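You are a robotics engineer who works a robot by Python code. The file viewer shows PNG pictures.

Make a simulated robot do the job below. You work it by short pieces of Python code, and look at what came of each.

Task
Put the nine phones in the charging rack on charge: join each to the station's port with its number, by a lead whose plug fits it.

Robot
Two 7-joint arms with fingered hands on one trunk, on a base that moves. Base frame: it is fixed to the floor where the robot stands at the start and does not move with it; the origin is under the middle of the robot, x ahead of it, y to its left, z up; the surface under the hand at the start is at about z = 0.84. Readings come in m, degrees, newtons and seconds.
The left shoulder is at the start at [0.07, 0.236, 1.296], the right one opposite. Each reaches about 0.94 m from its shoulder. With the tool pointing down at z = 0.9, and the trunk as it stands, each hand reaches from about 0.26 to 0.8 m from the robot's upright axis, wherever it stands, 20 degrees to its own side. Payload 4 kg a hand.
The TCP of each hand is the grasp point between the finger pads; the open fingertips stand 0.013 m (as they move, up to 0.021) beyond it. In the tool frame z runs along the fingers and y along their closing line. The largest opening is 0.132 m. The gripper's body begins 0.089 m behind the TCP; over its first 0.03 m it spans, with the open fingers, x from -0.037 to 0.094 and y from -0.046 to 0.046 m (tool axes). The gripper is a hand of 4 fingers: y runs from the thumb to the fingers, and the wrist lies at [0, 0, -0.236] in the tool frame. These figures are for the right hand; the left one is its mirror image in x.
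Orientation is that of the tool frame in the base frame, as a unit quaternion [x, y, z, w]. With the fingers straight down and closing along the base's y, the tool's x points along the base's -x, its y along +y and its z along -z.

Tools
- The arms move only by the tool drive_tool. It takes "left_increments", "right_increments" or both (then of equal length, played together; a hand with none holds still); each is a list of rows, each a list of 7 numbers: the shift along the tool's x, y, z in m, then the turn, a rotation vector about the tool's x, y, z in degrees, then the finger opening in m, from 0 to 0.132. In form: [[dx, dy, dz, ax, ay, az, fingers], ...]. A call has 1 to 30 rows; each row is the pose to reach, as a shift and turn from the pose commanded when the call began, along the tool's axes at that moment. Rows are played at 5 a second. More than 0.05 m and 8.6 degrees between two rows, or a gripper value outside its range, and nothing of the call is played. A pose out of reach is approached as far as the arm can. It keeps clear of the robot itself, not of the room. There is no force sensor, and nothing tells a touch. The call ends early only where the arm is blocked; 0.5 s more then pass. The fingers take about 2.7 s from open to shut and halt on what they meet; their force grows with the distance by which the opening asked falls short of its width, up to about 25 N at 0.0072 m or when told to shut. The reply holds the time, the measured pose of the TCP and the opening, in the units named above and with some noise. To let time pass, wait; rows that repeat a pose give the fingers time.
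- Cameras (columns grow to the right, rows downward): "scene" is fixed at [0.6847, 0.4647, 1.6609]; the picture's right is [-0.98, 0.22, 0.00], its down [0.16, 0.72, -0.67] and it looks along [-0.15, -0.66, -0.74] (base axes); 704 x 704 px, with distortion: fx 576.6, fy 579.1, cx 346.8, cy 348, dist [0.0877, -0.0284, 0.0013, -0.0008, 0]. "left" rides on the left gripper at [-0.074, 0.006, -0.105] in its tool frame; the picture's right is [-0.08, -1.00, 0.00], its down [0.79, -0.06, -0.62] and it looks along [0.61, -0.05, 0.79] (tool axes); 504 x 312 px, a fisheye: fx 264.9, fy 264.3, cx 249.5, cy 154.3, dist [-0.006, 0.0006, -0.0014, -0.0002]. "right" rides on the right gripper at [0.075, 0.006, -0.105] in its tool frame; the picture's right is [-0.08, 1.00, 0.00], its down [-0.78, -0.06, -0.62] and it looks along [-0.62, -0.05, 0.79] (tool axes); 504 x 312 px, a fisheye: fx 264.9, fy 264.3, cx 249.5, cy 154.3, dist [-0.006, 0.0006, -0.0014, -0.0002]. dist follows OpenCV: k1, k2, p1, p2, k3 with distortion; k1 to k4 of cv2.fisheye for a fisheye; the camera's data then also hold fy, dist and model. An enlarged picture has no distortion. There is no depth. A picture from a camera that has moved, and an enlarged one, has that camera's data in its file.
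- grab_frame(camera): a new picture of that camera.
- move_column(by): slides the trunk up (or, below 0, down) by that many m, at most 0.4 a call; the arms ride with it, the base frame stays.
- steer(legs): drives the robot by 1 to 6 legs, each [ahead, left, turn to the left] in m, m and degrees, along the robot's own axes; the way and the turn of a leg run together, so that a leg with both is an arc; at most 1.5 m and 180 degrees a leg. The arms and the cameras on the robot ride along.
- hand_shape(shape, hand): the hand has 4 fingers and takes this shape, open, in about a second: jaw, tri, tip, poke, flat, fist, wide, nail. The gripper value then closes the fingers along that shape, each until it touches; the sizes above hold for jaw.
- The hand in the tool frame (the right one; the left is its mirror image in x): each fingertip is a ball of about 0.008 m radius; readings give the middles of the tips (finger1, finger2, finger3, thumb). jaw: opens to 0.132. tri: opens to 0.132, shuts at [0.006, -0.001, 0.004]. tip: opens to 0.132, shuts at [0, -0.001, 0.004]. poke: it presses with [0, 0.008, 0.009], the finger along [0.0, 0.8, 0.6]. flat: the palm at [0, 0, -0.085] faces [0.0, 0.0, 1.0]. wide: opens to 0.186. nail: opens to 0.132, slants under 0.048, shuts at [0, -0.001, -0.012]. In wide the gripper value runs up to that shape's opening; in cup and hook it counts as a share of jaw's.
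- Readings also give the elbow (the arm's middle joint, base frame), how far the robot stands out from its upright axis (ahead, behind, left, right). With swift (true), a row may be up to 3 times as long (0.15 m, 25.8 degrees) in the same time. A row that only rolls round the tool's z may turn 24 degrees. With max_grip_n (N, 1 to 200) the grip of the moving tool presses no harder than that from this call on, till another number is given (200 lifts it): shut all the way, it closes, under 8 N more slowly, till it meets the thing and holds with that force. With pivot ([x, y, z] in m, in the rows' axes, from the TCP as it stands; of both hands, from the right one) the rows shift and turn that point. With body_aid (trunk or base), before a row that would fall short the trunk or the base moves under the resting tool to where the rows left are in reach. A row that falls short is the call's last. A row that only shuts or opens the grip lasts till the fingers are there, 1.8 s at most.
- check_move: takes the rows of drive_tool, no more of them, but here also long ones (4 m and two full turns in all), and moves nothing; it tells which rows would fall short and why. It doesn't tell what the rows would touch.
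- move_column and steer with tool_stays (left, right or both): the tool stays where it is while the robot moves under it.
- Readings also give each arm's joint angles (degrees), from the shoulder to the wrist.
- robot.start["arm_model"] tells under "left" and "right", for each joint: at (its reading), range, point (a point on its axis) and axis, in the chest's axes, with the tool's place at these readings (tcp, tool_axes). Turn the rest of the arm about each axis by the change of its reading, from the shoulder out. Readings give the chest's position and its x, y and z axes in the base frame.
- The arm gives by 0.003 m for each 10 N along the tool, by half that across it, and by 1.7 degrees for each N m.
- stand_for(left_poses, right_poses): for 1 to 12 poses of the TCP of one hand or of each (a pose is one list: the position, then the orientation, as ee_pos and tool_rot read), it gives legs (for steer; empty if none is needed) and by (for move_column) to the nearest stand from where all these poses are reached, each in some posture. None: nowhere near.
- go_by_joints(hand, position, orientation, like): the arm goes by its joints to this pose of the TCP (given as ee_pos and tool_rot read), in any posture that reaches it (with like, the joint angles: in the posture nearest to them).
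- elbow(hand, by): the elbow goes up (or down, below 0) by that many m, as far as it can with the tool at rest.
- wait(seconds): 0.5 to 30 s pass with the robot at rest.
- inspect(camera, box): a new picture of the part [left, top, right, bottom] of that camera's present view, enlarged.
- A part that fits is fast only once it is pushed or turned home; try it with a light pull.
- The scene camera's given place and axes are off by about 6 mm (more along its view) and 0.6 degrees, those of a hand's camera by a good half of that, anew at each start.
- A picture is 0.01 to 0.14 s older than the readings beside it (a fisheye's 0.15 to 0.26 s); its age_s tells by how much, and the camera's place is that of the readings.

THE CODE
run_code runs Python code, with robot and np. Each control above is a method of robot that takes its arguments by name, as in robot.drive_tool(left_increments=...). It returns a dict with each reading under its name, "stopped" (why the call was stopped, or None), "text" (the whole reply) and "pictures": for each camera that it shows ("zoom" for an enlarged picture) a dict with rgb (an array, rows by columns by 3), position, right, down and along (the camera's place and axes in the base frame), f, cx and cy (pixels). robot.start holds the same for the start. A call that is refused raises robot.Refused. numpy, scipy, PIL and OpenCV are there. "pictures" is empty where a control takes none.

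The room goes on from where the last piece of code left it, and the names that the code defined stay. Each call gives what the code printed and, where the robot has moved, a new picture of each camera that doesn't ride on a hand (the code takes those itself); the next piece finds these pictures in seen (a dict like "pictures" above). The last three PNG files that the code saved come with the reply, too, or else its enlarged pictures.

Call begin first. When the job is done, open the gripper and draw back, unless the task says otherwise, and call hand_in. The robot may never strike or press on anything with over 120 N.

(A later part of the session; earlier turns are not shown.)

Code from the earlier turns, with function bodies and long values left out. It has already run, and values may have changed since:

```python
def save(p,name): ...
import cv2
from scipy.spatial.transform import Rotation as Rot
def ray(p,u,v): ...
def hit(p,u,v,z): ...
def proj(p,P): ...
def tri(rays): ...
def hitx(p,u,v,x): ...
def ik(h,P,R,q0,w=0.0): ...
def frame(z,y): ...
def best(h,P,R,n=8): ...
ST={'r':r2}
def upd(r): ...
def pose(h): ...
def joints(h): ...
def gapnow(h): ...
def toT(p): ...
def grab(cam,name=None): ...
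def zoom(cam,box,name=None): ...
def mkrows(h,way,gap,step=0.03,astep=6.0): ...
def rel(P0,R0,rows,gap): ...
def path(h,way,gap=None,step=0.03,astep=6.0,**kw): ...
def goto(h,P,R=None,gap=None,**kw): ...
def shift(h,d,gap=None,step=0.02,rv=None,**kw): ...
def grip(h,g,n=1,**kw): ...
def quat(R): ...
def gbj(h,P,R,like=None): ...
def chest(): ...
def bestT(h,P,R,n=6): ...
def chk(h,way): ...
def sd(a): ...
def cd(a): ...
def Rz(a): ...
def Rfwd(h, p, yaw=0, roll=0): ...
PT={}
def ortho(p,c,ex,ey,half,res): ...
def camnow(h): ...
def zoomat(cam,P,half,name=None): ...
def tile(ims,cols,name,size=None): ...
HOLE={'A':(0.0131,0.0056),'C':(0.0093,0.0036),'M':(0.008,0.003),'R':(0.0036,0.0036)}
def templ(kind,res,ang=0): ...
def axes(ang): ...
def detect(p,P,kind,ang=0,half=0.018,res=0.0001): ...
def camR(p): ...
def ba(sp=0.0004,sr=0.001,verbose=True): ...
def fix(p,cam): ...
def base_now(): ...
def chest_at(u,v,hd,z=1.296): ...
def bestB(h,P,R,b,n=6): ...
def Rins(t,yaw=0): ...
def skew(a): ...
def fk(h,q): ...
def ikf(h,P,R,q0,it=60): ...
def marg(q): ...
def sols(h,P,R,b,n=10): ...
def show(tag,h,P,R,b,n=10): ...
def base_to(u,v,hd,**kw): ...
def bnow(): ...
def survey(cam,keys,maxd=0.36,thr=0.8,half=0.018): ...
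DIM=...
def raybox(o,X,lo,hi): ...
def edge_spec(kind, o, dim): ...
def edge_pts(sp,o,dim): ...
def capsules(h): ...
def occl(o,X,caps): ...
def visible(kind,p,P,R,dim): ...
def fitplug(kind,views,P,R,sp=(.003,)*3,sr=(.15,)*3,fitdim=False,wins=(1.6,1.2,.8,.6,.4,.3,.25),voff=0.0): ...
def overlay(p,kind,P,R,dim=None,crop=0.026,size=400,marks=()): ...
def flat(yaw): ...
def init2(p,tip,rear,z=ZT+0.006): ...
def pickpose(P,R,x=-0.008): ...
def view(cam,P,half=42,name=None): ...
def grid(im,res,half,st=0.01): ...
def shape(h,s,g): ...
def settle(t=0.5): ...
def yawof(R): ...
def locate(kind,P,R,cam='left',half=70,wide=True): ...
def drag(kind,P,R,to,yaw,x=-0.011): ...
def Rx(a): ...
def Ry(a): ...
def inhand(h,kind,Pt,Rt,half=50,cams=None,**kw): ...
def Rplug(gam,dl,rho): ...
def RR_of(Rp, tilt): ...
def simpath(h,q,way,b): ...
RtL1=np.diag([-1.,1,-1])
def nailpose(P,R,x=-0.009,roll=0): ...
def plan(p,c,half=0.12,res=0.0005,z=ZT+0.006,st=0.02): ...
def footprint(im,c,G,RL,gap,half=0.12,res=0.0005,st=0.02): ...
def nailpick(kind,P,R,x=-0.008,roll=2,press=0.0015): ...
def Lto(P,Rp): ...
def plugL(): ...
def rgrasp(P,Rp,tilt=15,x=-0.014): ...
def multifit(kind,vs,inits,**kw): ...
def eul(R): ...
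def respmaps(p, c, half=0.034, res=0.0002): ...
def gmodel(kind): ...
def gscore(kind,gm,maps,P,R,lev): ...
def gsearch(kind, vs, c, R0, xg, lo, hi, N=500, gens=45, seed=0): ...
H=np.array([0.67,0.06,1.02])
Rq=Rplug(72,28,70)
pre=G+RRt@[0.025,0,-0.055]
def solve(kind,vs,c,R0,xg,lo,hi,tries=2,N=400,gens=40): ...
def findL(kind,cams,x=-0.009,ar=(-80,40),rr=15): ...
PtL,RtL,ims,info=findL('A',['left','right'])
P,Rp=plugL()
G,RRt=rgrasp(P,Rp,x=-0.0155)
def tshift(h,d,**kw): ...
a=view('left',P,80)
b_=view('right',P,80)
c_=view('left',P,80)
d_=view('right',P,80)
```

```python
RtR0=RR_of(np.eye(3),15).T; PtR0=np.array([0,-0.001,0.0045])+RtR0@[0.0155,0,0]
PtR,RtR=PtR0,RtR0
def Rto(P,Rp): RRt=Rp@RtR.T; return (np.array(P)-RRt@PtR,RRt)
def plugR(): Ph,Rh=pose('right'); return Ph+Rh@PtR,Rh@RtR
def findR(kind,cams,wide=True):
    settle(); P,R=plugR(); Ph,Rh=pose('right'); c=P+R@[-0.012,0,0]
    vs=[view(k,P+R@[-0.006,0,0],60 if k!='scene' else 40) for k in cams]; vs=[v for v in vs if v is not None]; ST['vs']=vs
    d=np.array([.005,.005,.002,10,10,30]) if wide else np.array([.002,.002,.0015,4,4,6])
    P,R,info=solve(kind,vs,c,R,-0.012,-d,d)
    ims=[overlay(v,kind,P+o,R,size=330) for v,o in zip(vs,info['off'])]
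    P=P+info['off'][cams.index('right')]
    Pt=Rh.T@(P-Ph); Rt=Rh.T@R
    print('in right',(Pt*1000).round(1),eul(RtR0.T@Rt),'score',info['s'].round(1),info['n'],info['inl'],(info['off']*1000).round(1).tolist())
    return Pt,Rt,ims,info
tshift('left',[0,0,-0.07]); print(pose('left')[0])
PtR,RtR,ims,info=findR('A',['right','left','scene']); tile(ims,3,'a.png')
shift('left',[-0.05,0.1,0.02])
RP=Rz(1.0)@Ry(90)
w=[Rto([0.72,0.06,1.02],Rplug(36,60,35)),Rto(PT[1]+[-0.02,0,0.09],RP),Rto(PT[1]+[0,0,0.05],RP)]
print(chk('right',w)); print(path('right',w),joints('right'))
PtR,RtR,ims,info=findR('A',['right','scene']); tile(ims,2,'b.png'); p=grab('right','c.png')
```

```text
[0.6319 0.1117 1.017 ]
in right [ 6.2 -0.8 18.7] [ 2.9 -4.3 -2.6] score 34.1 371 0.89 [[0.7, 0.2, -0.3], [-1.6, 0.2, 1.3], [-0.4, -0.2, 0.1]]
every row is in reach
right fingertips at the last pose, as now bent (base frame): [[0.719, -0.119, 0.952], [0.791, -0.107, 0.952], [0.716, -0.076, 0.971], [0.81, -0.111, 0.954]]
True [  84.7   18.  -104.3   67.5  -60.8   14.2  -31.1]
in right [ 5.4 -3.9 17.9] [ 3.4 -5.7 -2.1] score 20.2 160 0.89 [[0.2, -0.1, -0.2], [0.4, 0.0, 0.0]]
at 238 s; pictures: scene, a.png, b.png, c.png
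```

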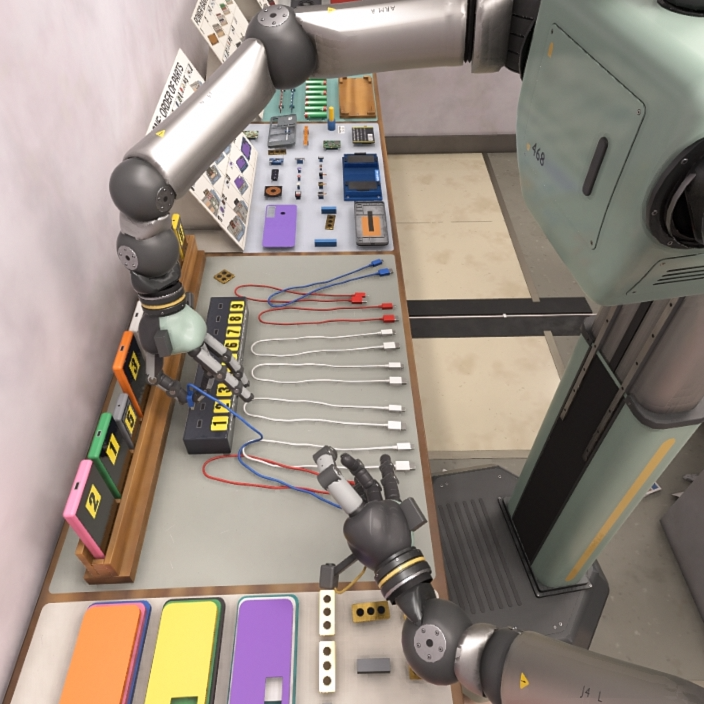

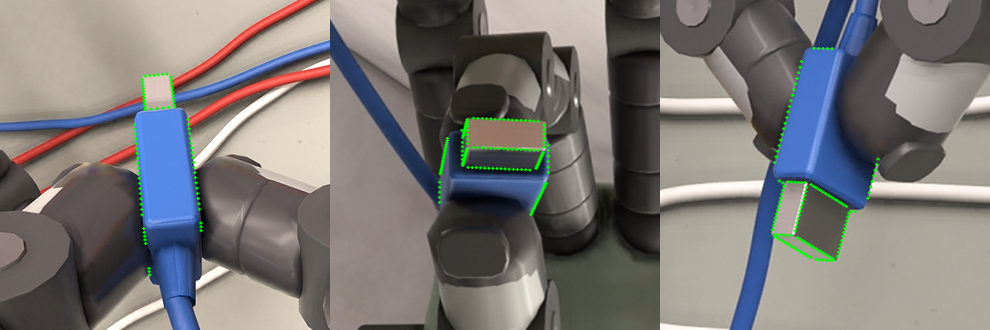

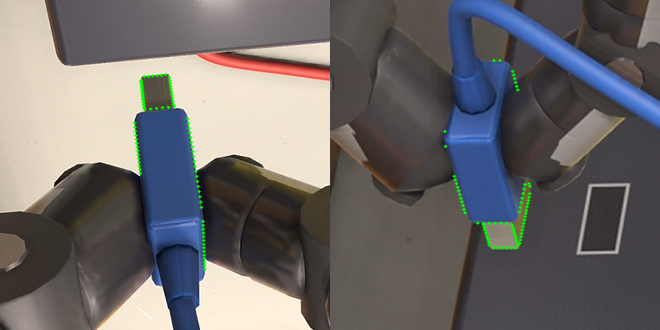

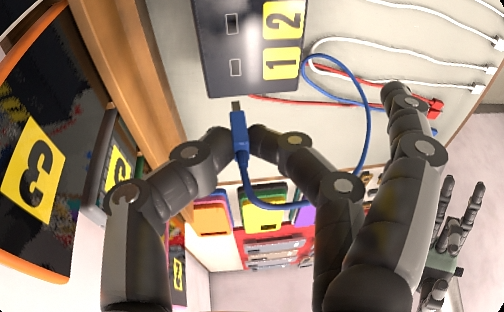

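```python
HOLE['A']=(0.0128,0.0056)
def synth(kind,n,res):
    w,h=HOLE[kind]; rim=0.00055; g=np.arange(-n,n+1)*res; X,Y=np.meshgrid(g,g)
    d=np.hypot(X,Y)-w/2 if kind=='R' else np.maximum(abs(X)-w/2,abs(Y)-h/2)
    sg=lambda x:1/(1+np.exp(-np.clip(x/0.00007,-30,30)))
    return (sg(d)-sg(d-rim)*(0.85 if kind=='A' else 0.0)).astype(np.float32),d
def sockreg(v,S_,kind,P,R,ang=1.0,rng=0.0025,res=0.0001):
    ex,ey=axes(ang); w,h=HOLE[kind]; n=int((w/2+0.001+rng)/res); k=int(rng/res)
    im=ortho(v,S_,ex,ey,n*res,res); g=im.min(2).astype(np.float32); n=g.shape[0]//2
    m=np.ones(g.shape,np.uint8); o=v['position']
    if P is not None:
        L,W,T,l,w_,t=DIM[kind]
        for lo,hi in(([-L,-W/2,-T/2],[0,W/2,T/2]),([0,-w_/2,-t/2],[l,w_/2,t/2])):
            C=np.array([[a,b,c] for a in(lo[0],hi[0]) for b in(lo[1],hi[1]) for c in(lo[2],hi[2])])@R.T+P; C[:,2]=np.maximum(C[:,2],S_[2])
            Q=o+(C-o)*((S_[2]-o[2])/(C[:,2]-o[2]))[:,None]-S_
            cv2.fillConvexPoly(m,cv2.convexHull(np.rint(np.stack([Q@ex,Q@ey],1)/res+n).astype(np.int32)),0)
        m=cv2.erode(m,np.ones((9,9)))
    T_,d=synth(kind,n+k,res); Wt=((d<(0.0011 if kind=='A' else 0.00045))&(d>-0.0008)).astype(np.float32); m=m.astype(np.float32)
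    cc=lambda A,B:cv2.matchTemplate(A,B,cv2.TM_CCORR)
    N=cc(Wt,m)+1e-6; g=g/255; st=cc(Wt*T_,m); sgm=cc(Wt,m*g); cov=cc(Wt*T_,m*g)-st*sgm/N
    ncc=cov/np.sqrt(np.maximum((cc(Wt*T_*T_,m)-st**2/N)*(cc(Wt,m*g*g)-sgm**2/N),1e-3)); fr=N/Wt.sum(); sc=ncc*np.minimum(1,fr/0.2)
    j,i=np.unravel_index(sc.argmax(),sc.shape)
    if not(0<i<2*k and 0<j<2*k): return None,0,0
    pk=lambda a,b,c:np.clip(0.5*(a-c)/(a-2*b+c-1e-9),-1,1)
    x=k-i-pk(*sc[j,i-1:i+2]); y=k-j-pk(*sc[j-1:j+2,i])
    return ex*x*res+ey*y*res,float(sc[j,i]),float(fr[j,i])
def shifted(v,d):
    w=dict(v); w['position']=v['position']-d; w['caps']=[(a-d,b-d,r) for a,b,r in v['caps']]; return w
def rimpts(S_,kind,ang=1.0):
    ex,ey=axes(ang); w,h=HOLE[kind]
    if kind=='R': return [S_+ex*w/2*a+ey*w/2*b for a,b in((1,0),(-1,0),(0,1),(0,-1))]
    return [S_+ex*a*w/2+ey*b*h/2 for a in(-1,1) for b in(-1,1)]
SOFF={}
def gauge(kind,S_,cams=('right','scene'),search=False,size=380,crop=0.016,reg=True):
    global PtR,RtR
    settle(); P,R=plugR(); Ph,Rh=pose('right'); c=(P+S_)/2+[0,0,0.004]
    vs=[view(k,c,50 if k!='scene' else 36) for k in cams]; ST['vs']=vs
    if search: P,R,info=solve(kind,vs,P,R,0,-np.array([.003,.003,.003,5,5,8]),np.array([.003,.003,.003,5,5,8]))
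    else: P,R,info=fitplug(kind,vs,P,R,voff=0.0006,sp=(.0015,)*3,sr=(.04,)*3,wins=(1.0,.7,.45,.3))
    ws=[];msg=[];ds=[];good=True
    for k,v,o in zip(cams,vs,info['off']):
        key=(k,tuple(S_.round(4))); d,sc,fr=sockreg(v,S_,kind,P+o,R,rng=0.0025 if k!='scene' else 0.0012) if reg else (None,0,0)
        if d is not None and sc>0.7 and fr>0.22: SOFF[key]=d; msg.append(f'{k}:{sc:.2f}/{fr:.2f}/{(d[:2]*1000).round(1)}')
        else: d=SOFF.get(key,np.zeros(3)); msg.append(f'{k}:none({sc:.2f}/{fr:.2f})')
        ws.append(shifted(v,d)); ds.append(d)
    # start from the triangulated point
    P1=tri([(w['position'],(lambda x:x/np.linalg.norm(x))(P+o-v['position'])) for w,v,o in zip(ws,vs,info['off'])])[0] if len(ws)>1 else P-ds[0]
    P2,R2,info=fitplug(kind,ws,P1,R,voff=0.00015,sp=(.0015,)*3,sr=(.04,)*3,wins=(.6,.4,.3,.25))
    PtR=Rh.T@(P2+ds[0]-Ph); RtR=Rh.T@R2
    tip=P2+R2[:,0]*DIM[kind][3]; ea=Rot.from_matrix(R2@RP.T).as_rotvec(degrees=True)
    print('tip-sock mm',((tip-S_)*1000).round(2),'ang',ea.round(1),'inl',info['n'],info['inl'],'hand',(PtR*1000).round(1),' '.join(msg))
    ST['ims']=[overlay(w,kind,P2+o,R2,size=size,crop=crop+0.004,marks=rimpts(S_,kind)) for w,o in zip(ws,info['off'])]
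    return tip-S_,ea,info
def overlay(p,kind,P,R,dim=None,crop=0.026,size=400,marks=()):
    dim=DIM[kind] if dim is None else dim
    s=visible(kind,p,P,R,dim); c=proj(p,P+R@np.array([-0.005 if not len(marks) else 0.002,0,0])); hw=crop*p['f']/((P-p['position'])@p['along']); k=size/(2*hw)
    im=cv2.warpAffine(p['rgb'],np.array([[k,0,size/2-k*c[0]],[0,k,size/2-k*c[1]]]),(size,size),flags=cv2.INTER_CUBIC)
    if len(s)>1:
        X,_=edge_pts(s,R.T@(p['position']-P),dim)
        for u,v in (proj(p,X@R.T+P)-c)*k+size/2: cv2.circle(im,(int(u*16),int(v*16)),12,(0,255,0),-1,cv2.LINE_AA,4)
    for m in marks:
        u,v=(proj(p,m)-c)*k+size/2; cv2.circle(im,(int(u*16),int(v*16)),24,(255,0,255),-1,cv2.LINE_AA,4)
    return im
def correct(kind,e,ea,h,gain=1.0,rot=True):
    P0,R0=pose('right'); piv=PtR+RtR[:,0]*DIM[kind][3]
    return shift('right',gain*(np.array([0,0,h])-e),rv=-np.array(ea) if rot else None,step=0.008,pivot=[float(x) for x in piv])
print(ST['r']['right_fingertips'][1::2])
goto('right',*Rto(PT[1]+[0,0,0.0088+0.010],RP),step=0.015)
e,ea,info=gauge('A',PT[1]); ims=ST['ims']; print(ST['r']['right_fingertips'][1::2])
correct('A',e,ea,0.004)
e,ea,info=gauge('A',PT[1]); tile(ims+ST['ims'],2,'a.png'); print(ST['r']['right_fingertips'][1::2])
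```

```text
[[0.0001, 0.0088, 0.0057], [0.0005, -0.011, 0.0017]]
tip-sock mm [ 0.12  1.16 11.58] ang [-0.3 -0.1  0.3] inl 160 0.8 hand [ 7.6 -3.3 17.3] right:0.85/0.88/[ 0.4 -2.4] scene:0.81/0.79/[-0.1  0.3]
[[0.0001, 0.0088, 0.0057], [0.0005, -0.011, 0.0017]]
tip-sock mm [-0.31 -2.65  6.63] ang [-0.6  2.3 -1.6] inl 167 0.63 hand [ 9.1 -1.2 13.6] right:none(0.00/0.00) scene:0.75/0.78/[-0.1  0.3]
[[0.0001, 0.0088, 0.0057], [-0.0008, -0.0115, 0.0029]]
at 241 s; pictures: scene, a.png
```

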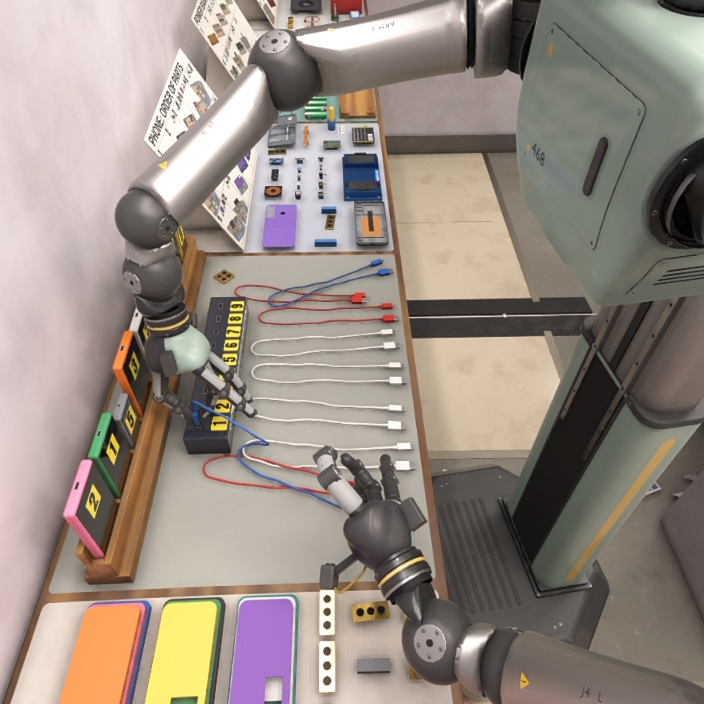

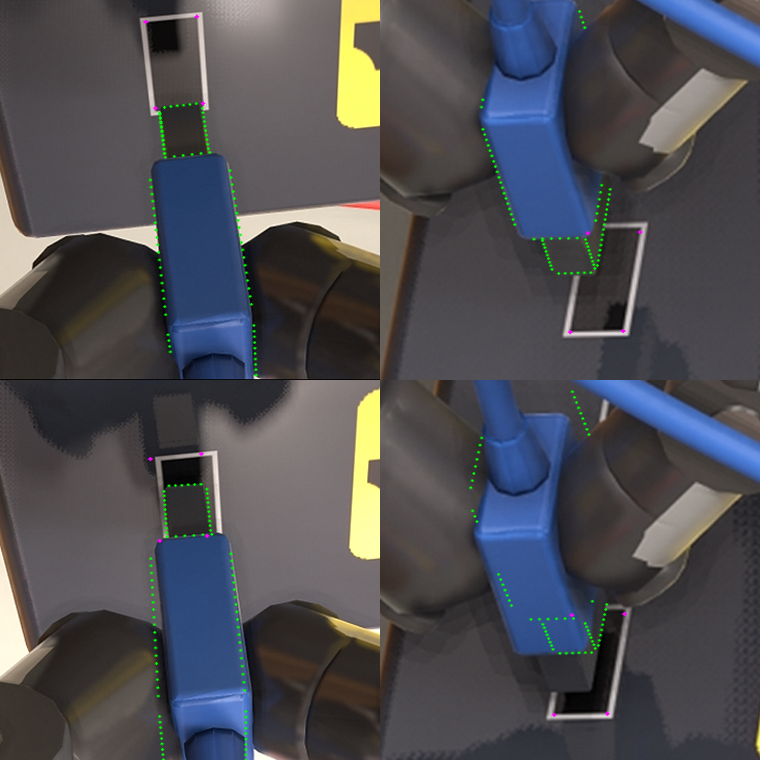

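```python
def shift2d(kind,v,P,R,rng=0.004,pen=0.05):
    g=np.arange(-rng,rng+1e-5,.0002); g=np.stack(np.meshgrid(g,g),-1).reshape(-1,2); m=respmaps(v,P+R@[-0.008,0,0]); d=g@m['A'][:2]
    sc=gscore(kind,gmodel(kind),[m],P+d,np.tile(R,(len(d),1,1)),1)-pen*(np.linalg.norm(d,axis=1)/0.001)**2
    return d[sc.argmax()]
def gauge(kind,S_,cams=('right','scene'),size=380,crop=0.016,reg=True,sr=0.03):
    global PtR,RtR
    settle(); P,R=plugR(); Ph,Rh=pose('right'); c=(P+S_)/2+[0,0,0.004]
    vs=[view(k,c,50 if k!='scene' else 36) for k in cams]; ST['vs']=vs
    ws=[];msg=[];ds=[];rays=[];Pg=P
    for k,v in zip(cams,vs):
        o=shift2d(kind,v,Pg,R,0.003 if k=='right' else 0.004,0.15 if k=='right' else 0.05); Pv=Pg+o
        key=(k,tuple(S_.round(4))); d,sc,fr=sockreg(v,S_,kind,Pv,R,rng=0.004 if k!='scene' else 0.0015) if reg else (None,0,0)
        if d is not None and sc>0.66 and fr>0.22: SOFF[key]=d; msg.append(f'{k}:{sc:.2f}/{fr:.2f}/{(d[:2]*1000).round(1)}')
        else: d=SOFF.get(key,np.zeros(3)); msg.append(f'{k}:NONE({sc:.2f}/{fr:.2f})')
        ws.append(shifted(v,d)); ds.append(d); x=Pv-v['position']; rays.append((ws[-1]['position'],x/np.linalg.norm(x)))
        if k=='right':
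            a=rays[0][1]; Pg=Pv-(d-a*(a@d))
    P1,miss=tri(rays) if len(ws)>1 else (Pg,[0])
    P2,R2,info=fitplug(kind,ws,P1,R,voff=0.00015,sp=(.001,)*3,sr=(sr,)*3,wins=(.6,.4,.3,.25))
    a=rays[0][1]; Pr=P2+ds[0]; Pr=vs[0]['position']+(Pr-vs[0]['position'])/np.linalg.norm(Pr-vs[0]['position'])*np.linalg.norm(P-vs[0]['position'])
    PtR=Rh.T@(Pr-Ph); RtR=Rh.T@R2; ST['plug']=(P2,R2)
    tip=P2+R2[:,0]*DIM[kind][3]; ea=Rot.from_matrix(R2@RP.T).as_rotvec(degrees=True)
    print('tip-sock',((tip-S_)*1000).round(2),'ang',ea.round(1),'inl',info['n'],info['inl'],'miss',round(max(miss)*1000,2),'hand',(PtR*1000).round(1),' '.join(msg))
    ST['ims']=[overlay(w,kind,P2+o,R2,size=size,crop=crop+0.004,marks=rimpts(S_,kind)) for w,o in zip(ws,info['off'])]
    return tip-S_,ea,info
PtR=np.array([5.4,-3.9,17.9])/1000; RtR=RtR0@Rot.from_euler('xyz',[3.4,-5.7,-2.1],degrees=True).as_matrix()
e,ea,info=gauge('A',PT[1]); ims=ST['ims']
e,ea,info=gauge('A',PT[1]); tile(ST['ims'],2,'a.png')
```

```text
tip-sock [-0.13  0.53  4.02] ang [1.1 0.3 0.1] inl 173 0.8 miss 0.51 hand [ 6.2 -1.9 18.6] right:NONE(0.80/0.20) scene:0.86/0.61/[-0.1  0.2]
tip-sock [-0.06  0.46  4.06] ang [ 1.   0.2 -1.1] inl 184 0.79 miss 0.35 hand [ 6.2 -1.8 18.6] right:NONE(0.84/0.20) scene:0.87/0.60/[-0.1  0.3]
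at 242 s; pictures: scene, a.png
```

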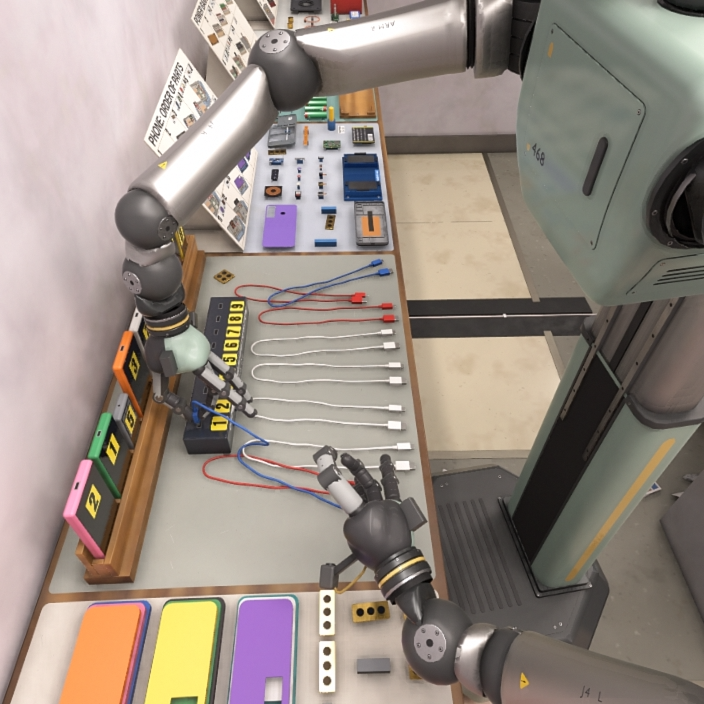

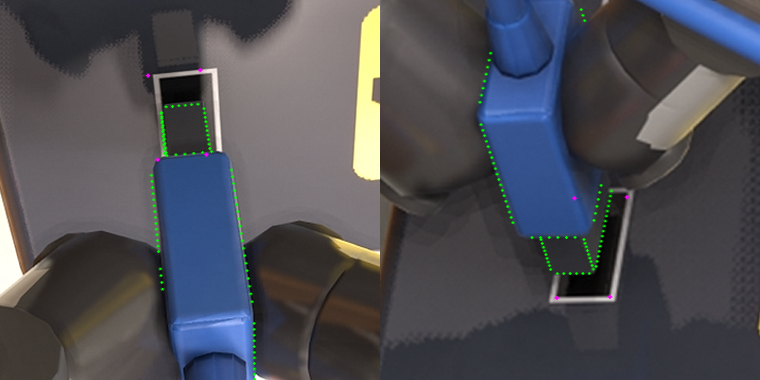

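```python
import inspect as _i
FRMIN=0.1
def gauge(kind,S_,cams=('right','scene'),size=380,crop=0.016,reg=True,sr=0.025):
    global PtR,RtR
    settle(); P,R=plugR(); Ph,Rh=pose('right'); c=(P+S_)/2+[0,0,0.004]
    vs=[view(k,c,50 if k!='scene' else 36) for k in cams]; ST['vs']=vs
    ws=[];msg=[];ds=[];rays=[];Pg=P; ok=True
    for k,v in zip(cams,vs):
        o=shift2d(kind,v,Pg,R,0.003 if k=='right' else 0.004,0.15 if k=='right' else 0.05); Pv=Pg+o
        key=(k,tuple(S_.round(4))); d,sc,fr=sockreg(v,S_,kind,Pv,R,rng=0.004 if k!='scene' else 0.0015) if reg else (None,0,0)
        if d is not None and sc>0.62 and fr>FRMIN: SOFF[key]=d; msg.append(f'{k[0]}:{sc:.2f}/{fr:.2f}/{(d[:2]*1000).round(1)}')
        else: d=SOFF.get(key,np.zeros(3)); msg.append(f'{k}:NONE({sc:.2f}/{fr:.2f})'); ok=ok and k=='scene'
        ws.append(shifted(v,d)); ds.append(d); x=Pv-v['position']; rays.append((ws[-1]['position'],x/np.linalg.norm(x)))
        if k=='right':
            a=rays[0][1]; Pg=Pv-(d-a*(a@d))
    P1,miss=tri(rays) if len(ws)>1 else (Pg,[0])
    P2,R2,info=fitplug(kind,ws,P1,R,voff=0.00015,sp=(.001,)*3,sr=(sr,)*3,wins=(.6,.4,.3,.25))
    Pr=P2+ds[0]; Pr=vs[0]['position']+(Pr-vs[0]['position'])/np.linalg.norm(Pr-vs[0]['position'])*np.linalg.norm(P-vs[0]['position'])
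    PtR=Rh.T@(Pr-Ph); RtR=Rh.T@R2; ST['plug']=(P2,R2)
    tip=P2+R2[:,0]*DIM[kind][3]; ea=Rot.from_matrix(R2@RP.T).as_rotvec(degrees=True)
    info['ok']=ok and max(miss)<0.0006 and info['inl']>0.62
    print('tip-sock',((tip-S_)*1000).round(2),'ang',ea.round(1),'inl',info['n'],info['inl'],'miss',round(max(miss)*1000,2),'hand',(PtR*1000).round(1),' '.join(msg))
    ST['ims']=[overlay(w,kind,P2+o,R2,size=size,crop=crop+0.004,marks=rimpts(S_,kind)) for w,o in zip(ws,info['off'])]
    return tip-S_,ea,info
e,ea,info=gauge('A',PT[1]); ims=ST['ims']
correct('A',e,ea*0.7,0.0015)
e,ea,info=gauge('A',PT[1]); tile(ims+ST['ims'],2,'a.png')
```

```text
tip-sock [ 0.98 -1.53  1.13] ang [ 1.4  0.2 -0.4] inl 139 0.91 miss 0.16 hand [ 6.2 -1.7 18.6] r:0.82/0.20/[-0.9  2.9] s:0.88/0.60/[-0.1  0.3]
tip-sock [-0.44  1.86  4.54] ang [-0.2  0.5 -0.1] inl 162 0.93 miss 0.16 hand [ 6.2 -3.4 18.5] r:0.78/0.72/[-0.2 -0.8] s:0.87/0.54/[-0.1  0.4]
at 244 s; pictures: scene, a.png
```

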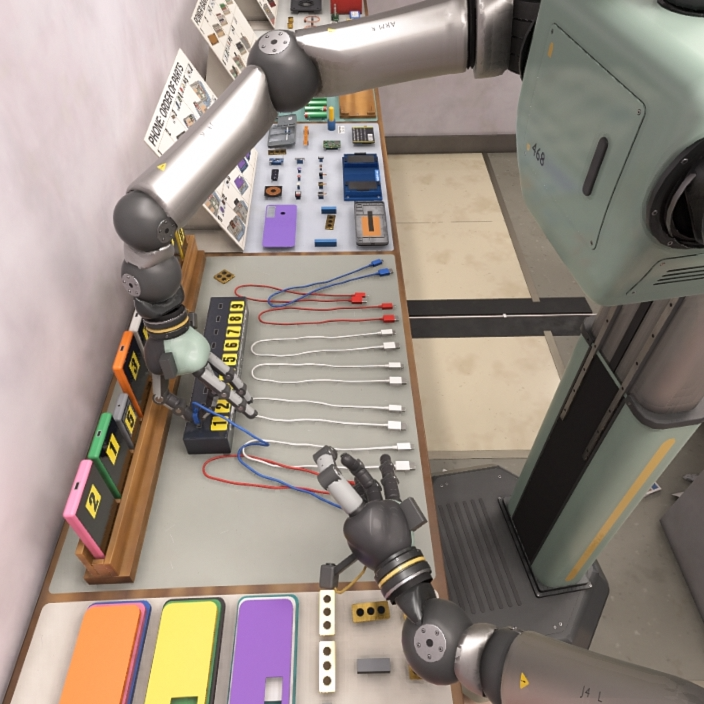

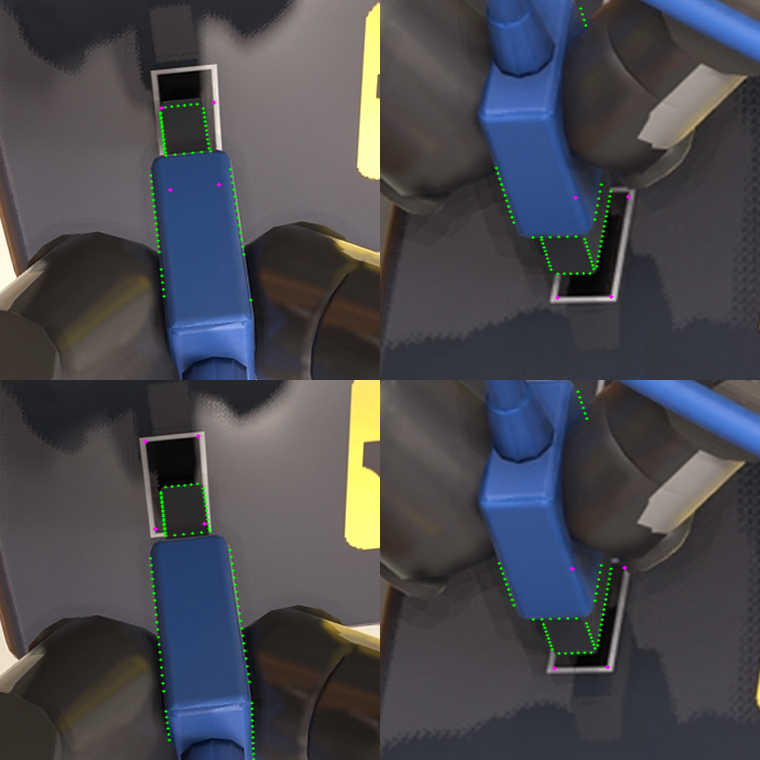

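```python
def sockreg(v,S_,kind,P,R,ang=1.0,rng=0.0025,res=0.0001):
    ex,ey=axes(ang); w,h=HOLE[kind]; n=int((w/2+0.0012+rng)/res); k=int(rng/res)
    im=ortho(v,S_,ex,ey,n*res,res); g=im.min(2).astype(np.float32); n=g.shape[0]//2
    m=np.ones(g.shape,np.uint8); o=v['position']
    if P is not None:
        L,W,T,l,w_,t=DIM[kind]
        for lo,hi in(([-L,-W/2,-T/2],[0,W/2,T/2]),([0,-w_/2,-t/2],[l,w_/2,t/2])):
            C=np.array([[a,b,c] for a in(lo[0],hi[0]) for b in(lo[1],hi[1]) for c in(lo[2],hi[2])])@R.T+P; C[:,2]=np.maximum(C[:,2],S_[2])
            Q=o+(C-o)*((S_[2]-o[2])/(C[:,2]-o[2]))[:,None]-S_
            cv2.fillConvexPoly(m,cv2.convexHull(np.rint(np.stack([Q@ex,Q@ey],1)/res+n).astype(np.int32)),0)
        m=cv2.erode(m,np.ones((7,7)))
    T_,d=synth(kind,n+k,res); Wt=((d<(0.0011 if kind=='A' else 0.00045))&(d>-0.0007)).astype(np.float32); m=m.astype(np.float32)
    cc=lambda A,B:cv2.matchTemplate(A,B,cv2.TM_CCORR)
    N=cc(Wt,m)+1e-6; g=g/255; st=cc(Wt*T_,m); sgm=cc(Wt,m*g); cov=cc(Wt*T_,m*g)-st*sgm/N
    ncc=cov/np.sqrt(np.maximum((cc(Wt*T_*T_,m)-st**2/N)*(cc(Wt,m*g*g)-sgm**2/N),1e-3)); fr=N/Wt.sum()
    j,i=np.unravel_index((cov*np.abs(ncc)).argmax(),ncc.shape)
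    if not(2<i<2*k-2 and 2<j<2*k-2): return None,0,0
    dj,di=np.unravel_index(ncc[j-2:j+3,i-2:i+3].argmax(),(5,5)); j+=dj-2; i+=di-2; sc=ncc
    pk=lambda a,b,c:np.clip(0.5*(a-c)/(a-2*b+c-1e-9),-1,1)
    x=k-i-pk(*sc[j,i-1:i+2]); y=k-j-pk(*sc[j-1:j+2,i])
    return ex*x*res+ey*y*res,float(sc[j,i]),float(fr[j,i])
FRMIN=0.2
correct('A',e,ea*0,0.003,rot=False)
e,ea,info=gauge('A',PT[1]); ims=ST['ims']
if info['ok']:
    correct('A',e,ea*0,0.0015,rot=False)
    e,ea,info=gauge('A',PT[1])
tile(ims+ST['ims'],2,'a.png')
```

```text
tip-sock [-0.13  0.42  2.88] ang [-1.   0.7 -0.3] inl 164 0.89 miss 0.07 hand [ 5.7 -4.2 18.1] r:0.77/0.59/[ 0.2 -1.2] s:0.87/0.57/[-0.1  0.3]
tip-sock [ 0.06 -0.36  1.93] ang [-1.1  0.6 -0.2] inl 167 0.88 miss 0.15 hand [ 6.1 -2.7 18.5] r:0.68/0.50/[-0.6 -1.5] s:0.86/0.51/[-0.1  0.3]
at 246 s; pictures: scene, a.png
```

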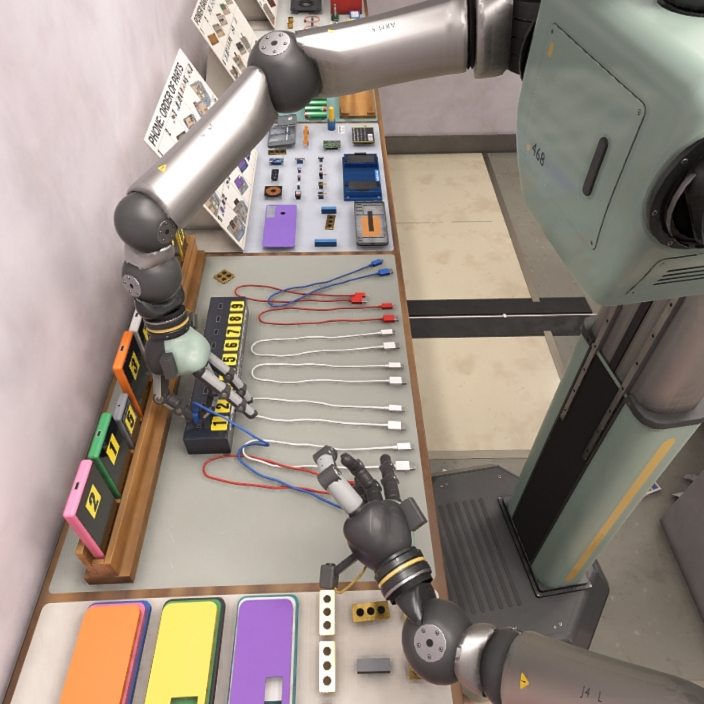

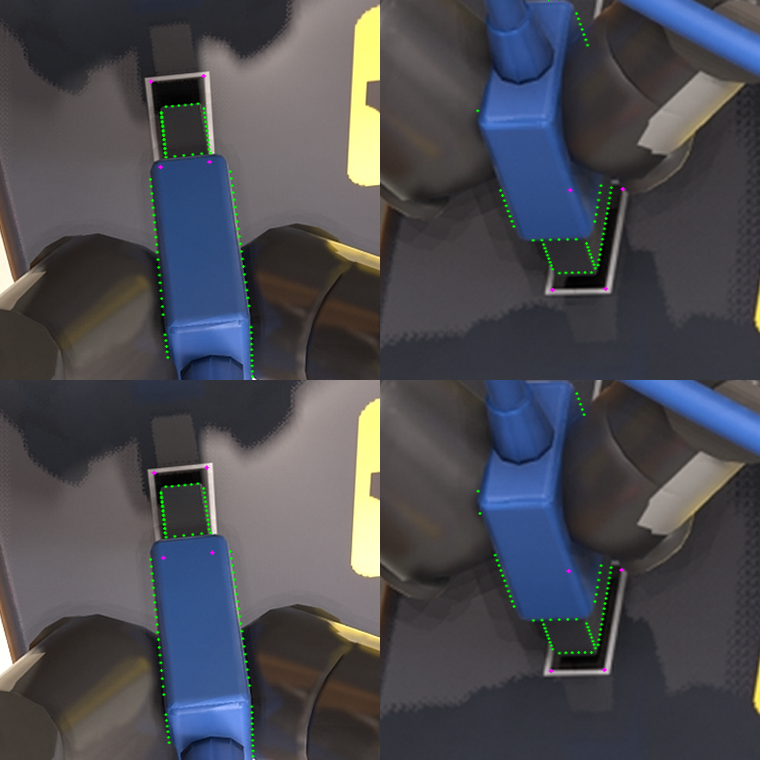

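```python
shift('right',[0,0.0002,-0.005],step=0.002); print(pose('right')[0])
e,ea,info=gauge('A',PT[1]); ims=ST['ims']
if e[2]<-0.002:
    shift('right',[0,0,-0.004],step=0.002); print(pose('right')[0])
    e,ea,info=gauge('A',PT[1])
tile(ims+ST['ims'],2,'a.png')
```

```text
[0.8019 0.0655 0.9102]
tip-sock [-0.    0.03 -1.6 ] ang [-2.   1.  -0.3] inl 178 0.83 miss 0.07 hand [ 4.3 -3.3 17.3] r:0.76/0.41/[-0.2 -1.3] s:0.72/0.37/[-0.2  0.4]
at 247 s; pictures: scene, a.png
```

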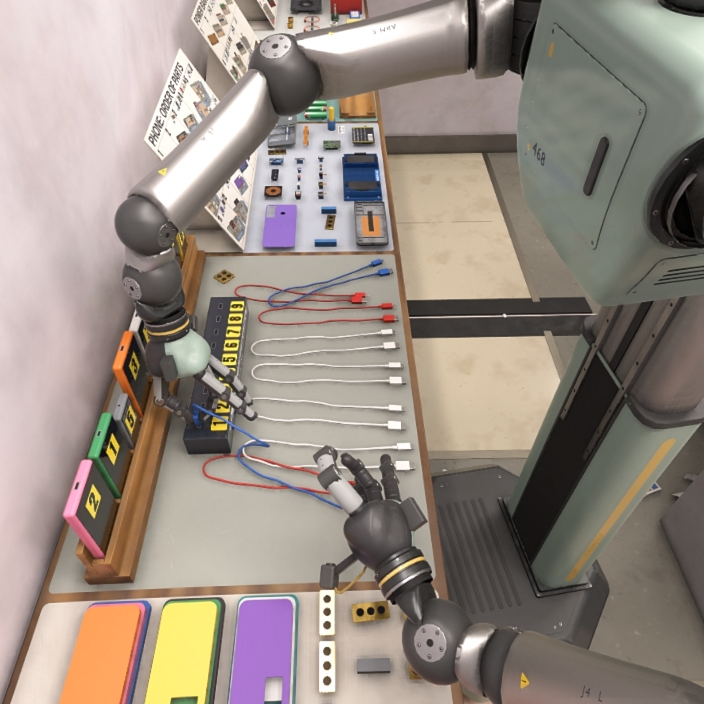

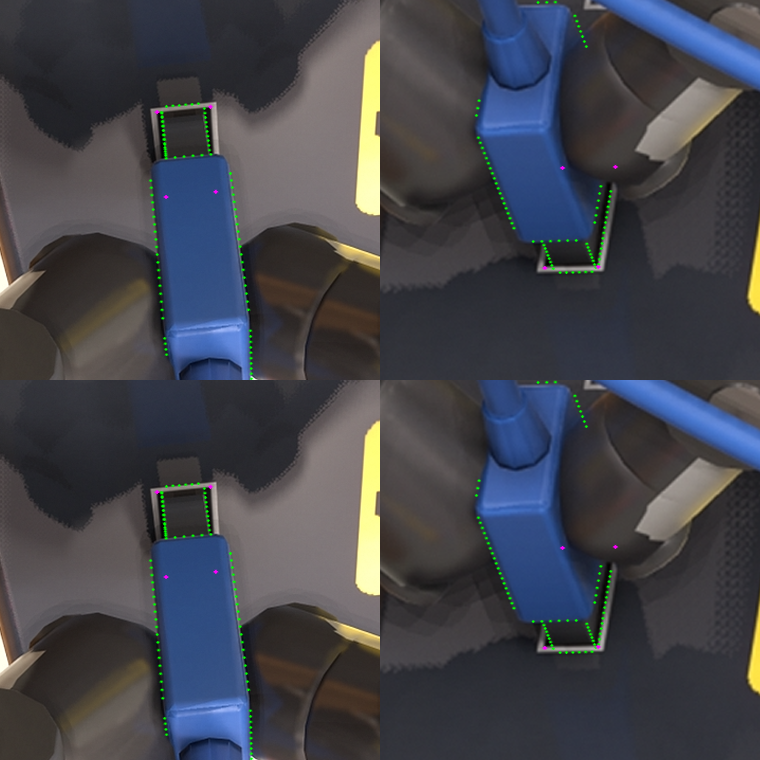

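```python
_vis0=visible
def visible(kind,p,P,R,dim):
    s=_vis0(kind,p,P,R,dim)
    if ST.get('floor') and len(s)>1:
        X,_=edge_pts(s,R.T@(p['position']-P),dim); s=s[(X@R.T+P)[:,2]>ST['floor']+0.0003]
    return s
ST['floor']=PT[1][2]; ims=[]
for i in range(3):
    shift('right',[0,0,-0.0025],step=0.002); print(pose('right')[0],gapnow('right'),ST['r']['right_fingertips'][1::2])
    e0=e; e,ea,info=gauge('A',PT[1],size=300); ims+=ST['ims']
    if e[2]>e0[2]-0.0006: break
tile(ims,2,'a.png')
```

```text
[0.8032 0.0682 0.91  ] 0.0044 [[0.0001, 0.0088, 0.0057], [-0.0004, -0.0109, 0.0015]]
tip-sock [-0.04 -0.04 -2.8 ] ang [-2.8  1.2 -0.1] inl 110 0.88 miss 0.36 hand [ 5.7 -2.3 18.3] r:0.74/0.42/[ 0.  -0.1] s:0.71/0.30/[-0.1  0.4]
[0.8034 0.0668 0.9085] 0.0044 [[0.0001, 0.0088, 0.0057], [-0.0004, -0.0109, 0.0015]]
tip-sock [-0.07 -0.12 -3.64] ang [-3.8  1.3 -0. ] inl 120 0.83 miss 0.02 hand [ 5.5 -1.4 18.3] r:0.85/0.35/[-0.7 -2. ] s:0.69/0.34/[-0.1  0.4]
[0.8029 0.0659 0.9076] 0.0044 [[0.0001, 0.0088, 0.0057], [-0.0004, -0.0109, 0.0015]]
tip-sock [-0.02 -0.21 -4.22] ang [-4.1  1.5 -0.2] inl 113 0.81 miss 0.01 hand [ 4.5 -3.  17.5] r:0.87/0.32/[ 0.3 -1.4] s:0.68/0.35/[-0.1  0.4]
at 251 s; pictures: scene, a.png
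```

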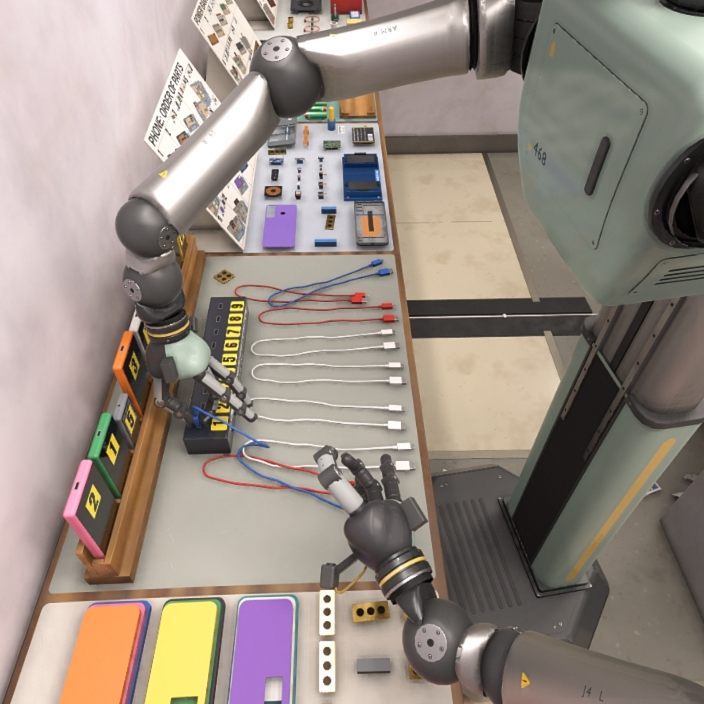

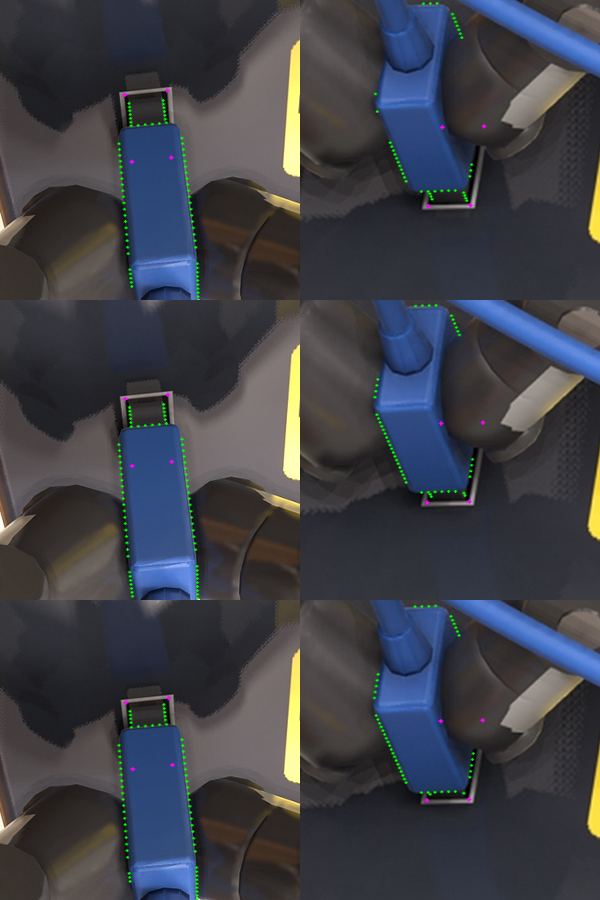

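```python
ims=[]
for i in range(3):
    shift('right',[-0.0003,-0.002,0],step=0.002); print(pose('right')[0],gapnow('right'))
    e0=e; e,ea,info=gauge('A',PT[1],size=300); ims+=ST['ims']
    if ea[0]>-1: break
tile(ims,2,'a.png')
```

```text
[0.8033 0.0654 0.9083] 0.0044
tip-sock [-0.08 -0.75 -4.5 ] ang [-2.7  1.4 -0.2] inl 112 0.83 miss 0.14 hand [ 6.1 -1.9 18.6] r:0.84/0.33/[-0.4 -3. ] s:0.75/0.35/[-0.   0.4]
[0.8029 0.0647 0.9081] 0.0044
tip-sock [-0.09 -1.12 -4.63] ang [-1.4  0.7 -0.1] inl 111 0.79 miss 0.04 hand [ 5.3 -1.9 18.1] r:0.84/0.26/[-0.6 -1.6] s:0.73/0.39/[-0.   0.4]
[0.8022 0.0633 0.9068] 0.0044
tip-sock [ 0.13 -0.92 -4.13] ang [-0.1  0.3  0.7] inl 128 0.67 miss 0.34 hand [ 3.4 -2.7 16.9] right:NONE(0.81/0.10) s:0.86/0.36/[-0.   0.3]
at 254 s; pictures: scene, a.png
```

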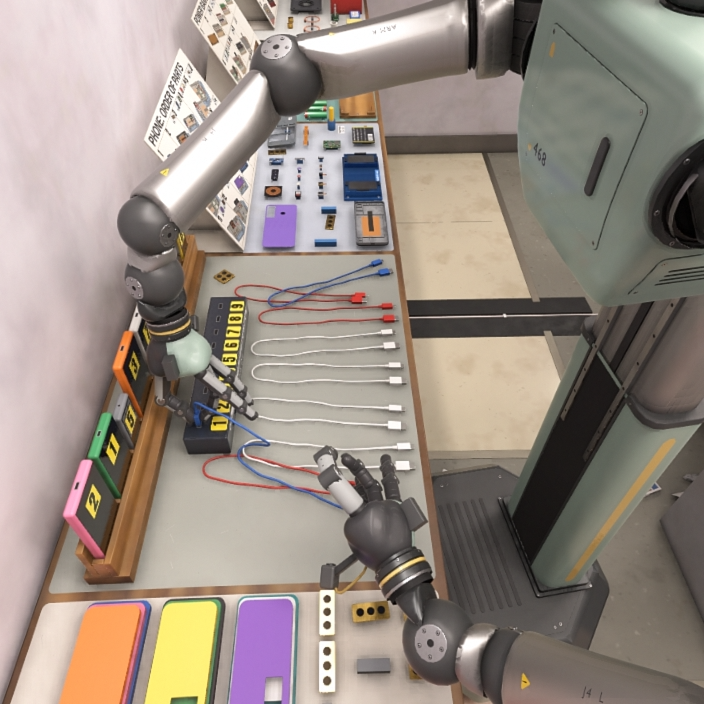

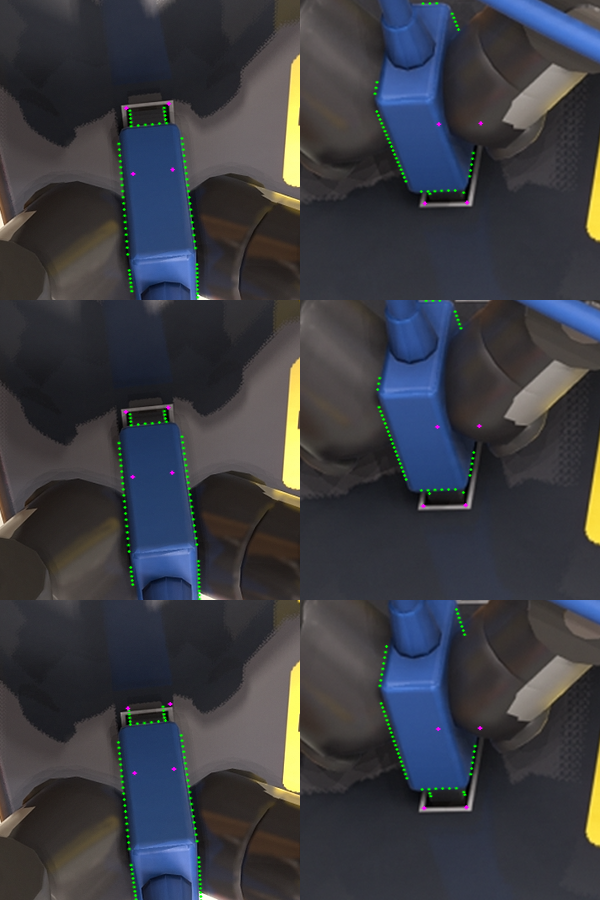

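```python
ims=[]
for d in ([0,0.003,0.002],[0,0.002,0.002],[0,0.001,0.002]):
    shift('right',d,step=0.002); print(pose('right')[0],gapnow('right'))
    e,ea,info=gauge('A',PT[1],size=300); ims+=ST['ims']
tile(ims,2,'a.png')
```

```text
[0.8026 0.0648 0.9085] 0.0044
tip-sock [-0.19 -0.37 -4.68] ang [0.4 0.3 0.4] inl 104 0.84 miss 0.13 hand [ 3.9 -1.8 17.4] r:0.71/0.28/[-0.9  0.8] s:0.88/0.27/[-0.   0.4]
[0.8032 0.0663 0.9084] 0.0043
tip-sock [-0.38  1.21 -5.51] ang [0.1 0.1 1.7] inl 99 0.81 miss 0.22 hand [ 5.5 -1.2 18.3] r:0.88/0.31/[-0.7 -1.2] scene:NONE(0.85/0.09)
[0.8031 0.0664 0.9085] 0.0041
tip-sock [-0.33  1.14 -5.47] ang [-0.4 -0.2  3. ] inl 106 0.85 miss 0.01 hand [ 5.6 -1.4 18.4] r:0.88/0.30/[-0.7 -1.2] scene:NONE(0.76/0.13)
at 257 s; pictures: scene, a.png
```

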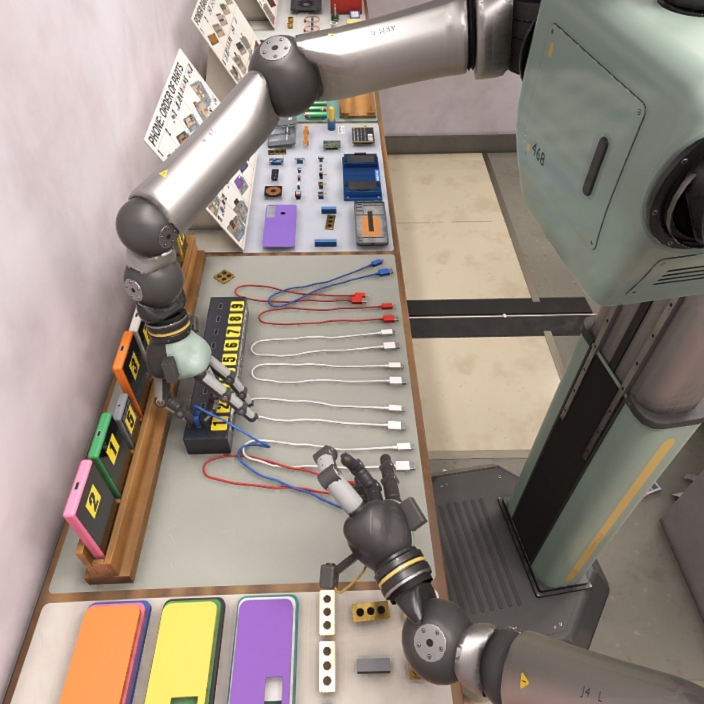

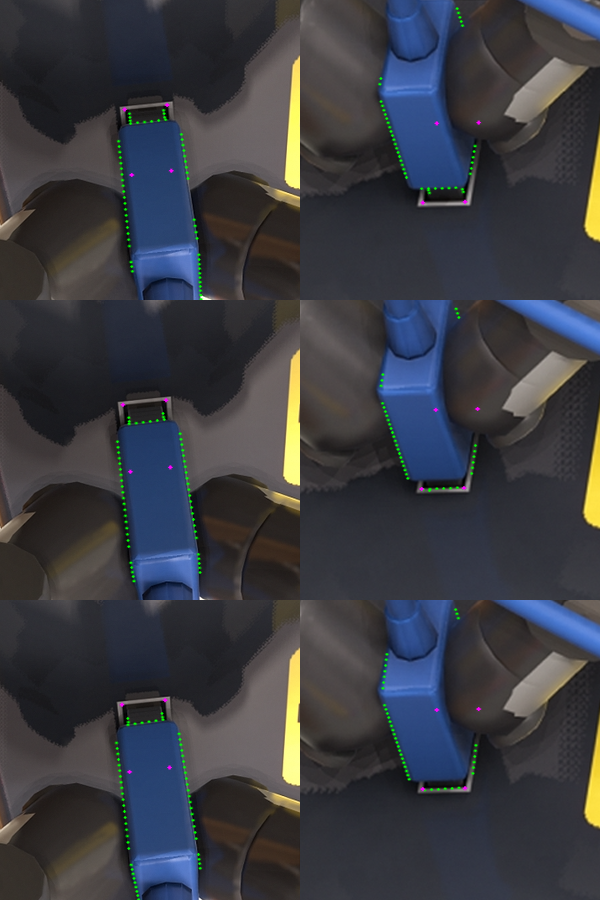

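```python
ims=[]
for d in ([0,-0.003,-0.004],[0,-0.0015,-0.003],[0,-0.0015,-0.003]):
    shift('right',d,step=0.002); print(pose('right')[0],gapnow('right'))
    e,ea,info=gauge('A',PT[1],size=300); ims+=ST['ims']
    if e[2]<-0.0085: break
tile(ims,2,'a.png')
```

```text
[0.8016 0.0642 0.9073] 0.0042
tip-sock [ 0.64 -1.54 -6.68] ang [0.2 0.6 2.4] inl 93 0.82 miss 0.19 hand [ 5.9 -3.9 18.4] right:NONE(0.40/0.40) s:0.90/0.26/[-0.   0.3]
[0.8014 0.0638 0.9069] 0.0042
tip-sock [ 0.25 -0.89 -6.78] ang [1.2 0.1 1.4] inl 98 0.82 miss 0.05 hand [ 5.1 -3.6 18. ] right:NONE(0.23/0.35) s:0.94/0.21/[-0.1  0.4]
[0.8029 0.0635 0.9043] 0.0042
tip-sock [ 0.6  -1.42 -8.97] ang [ 1.8 -0.8  1.1] inl 108 0.83 miss 0.13 hand [ 5.1 -2.3 18. ] right:NONE(0.22/0.35) scene:NONE(0.95/0.04)
at 261 s; pictures: scene, a.png
```

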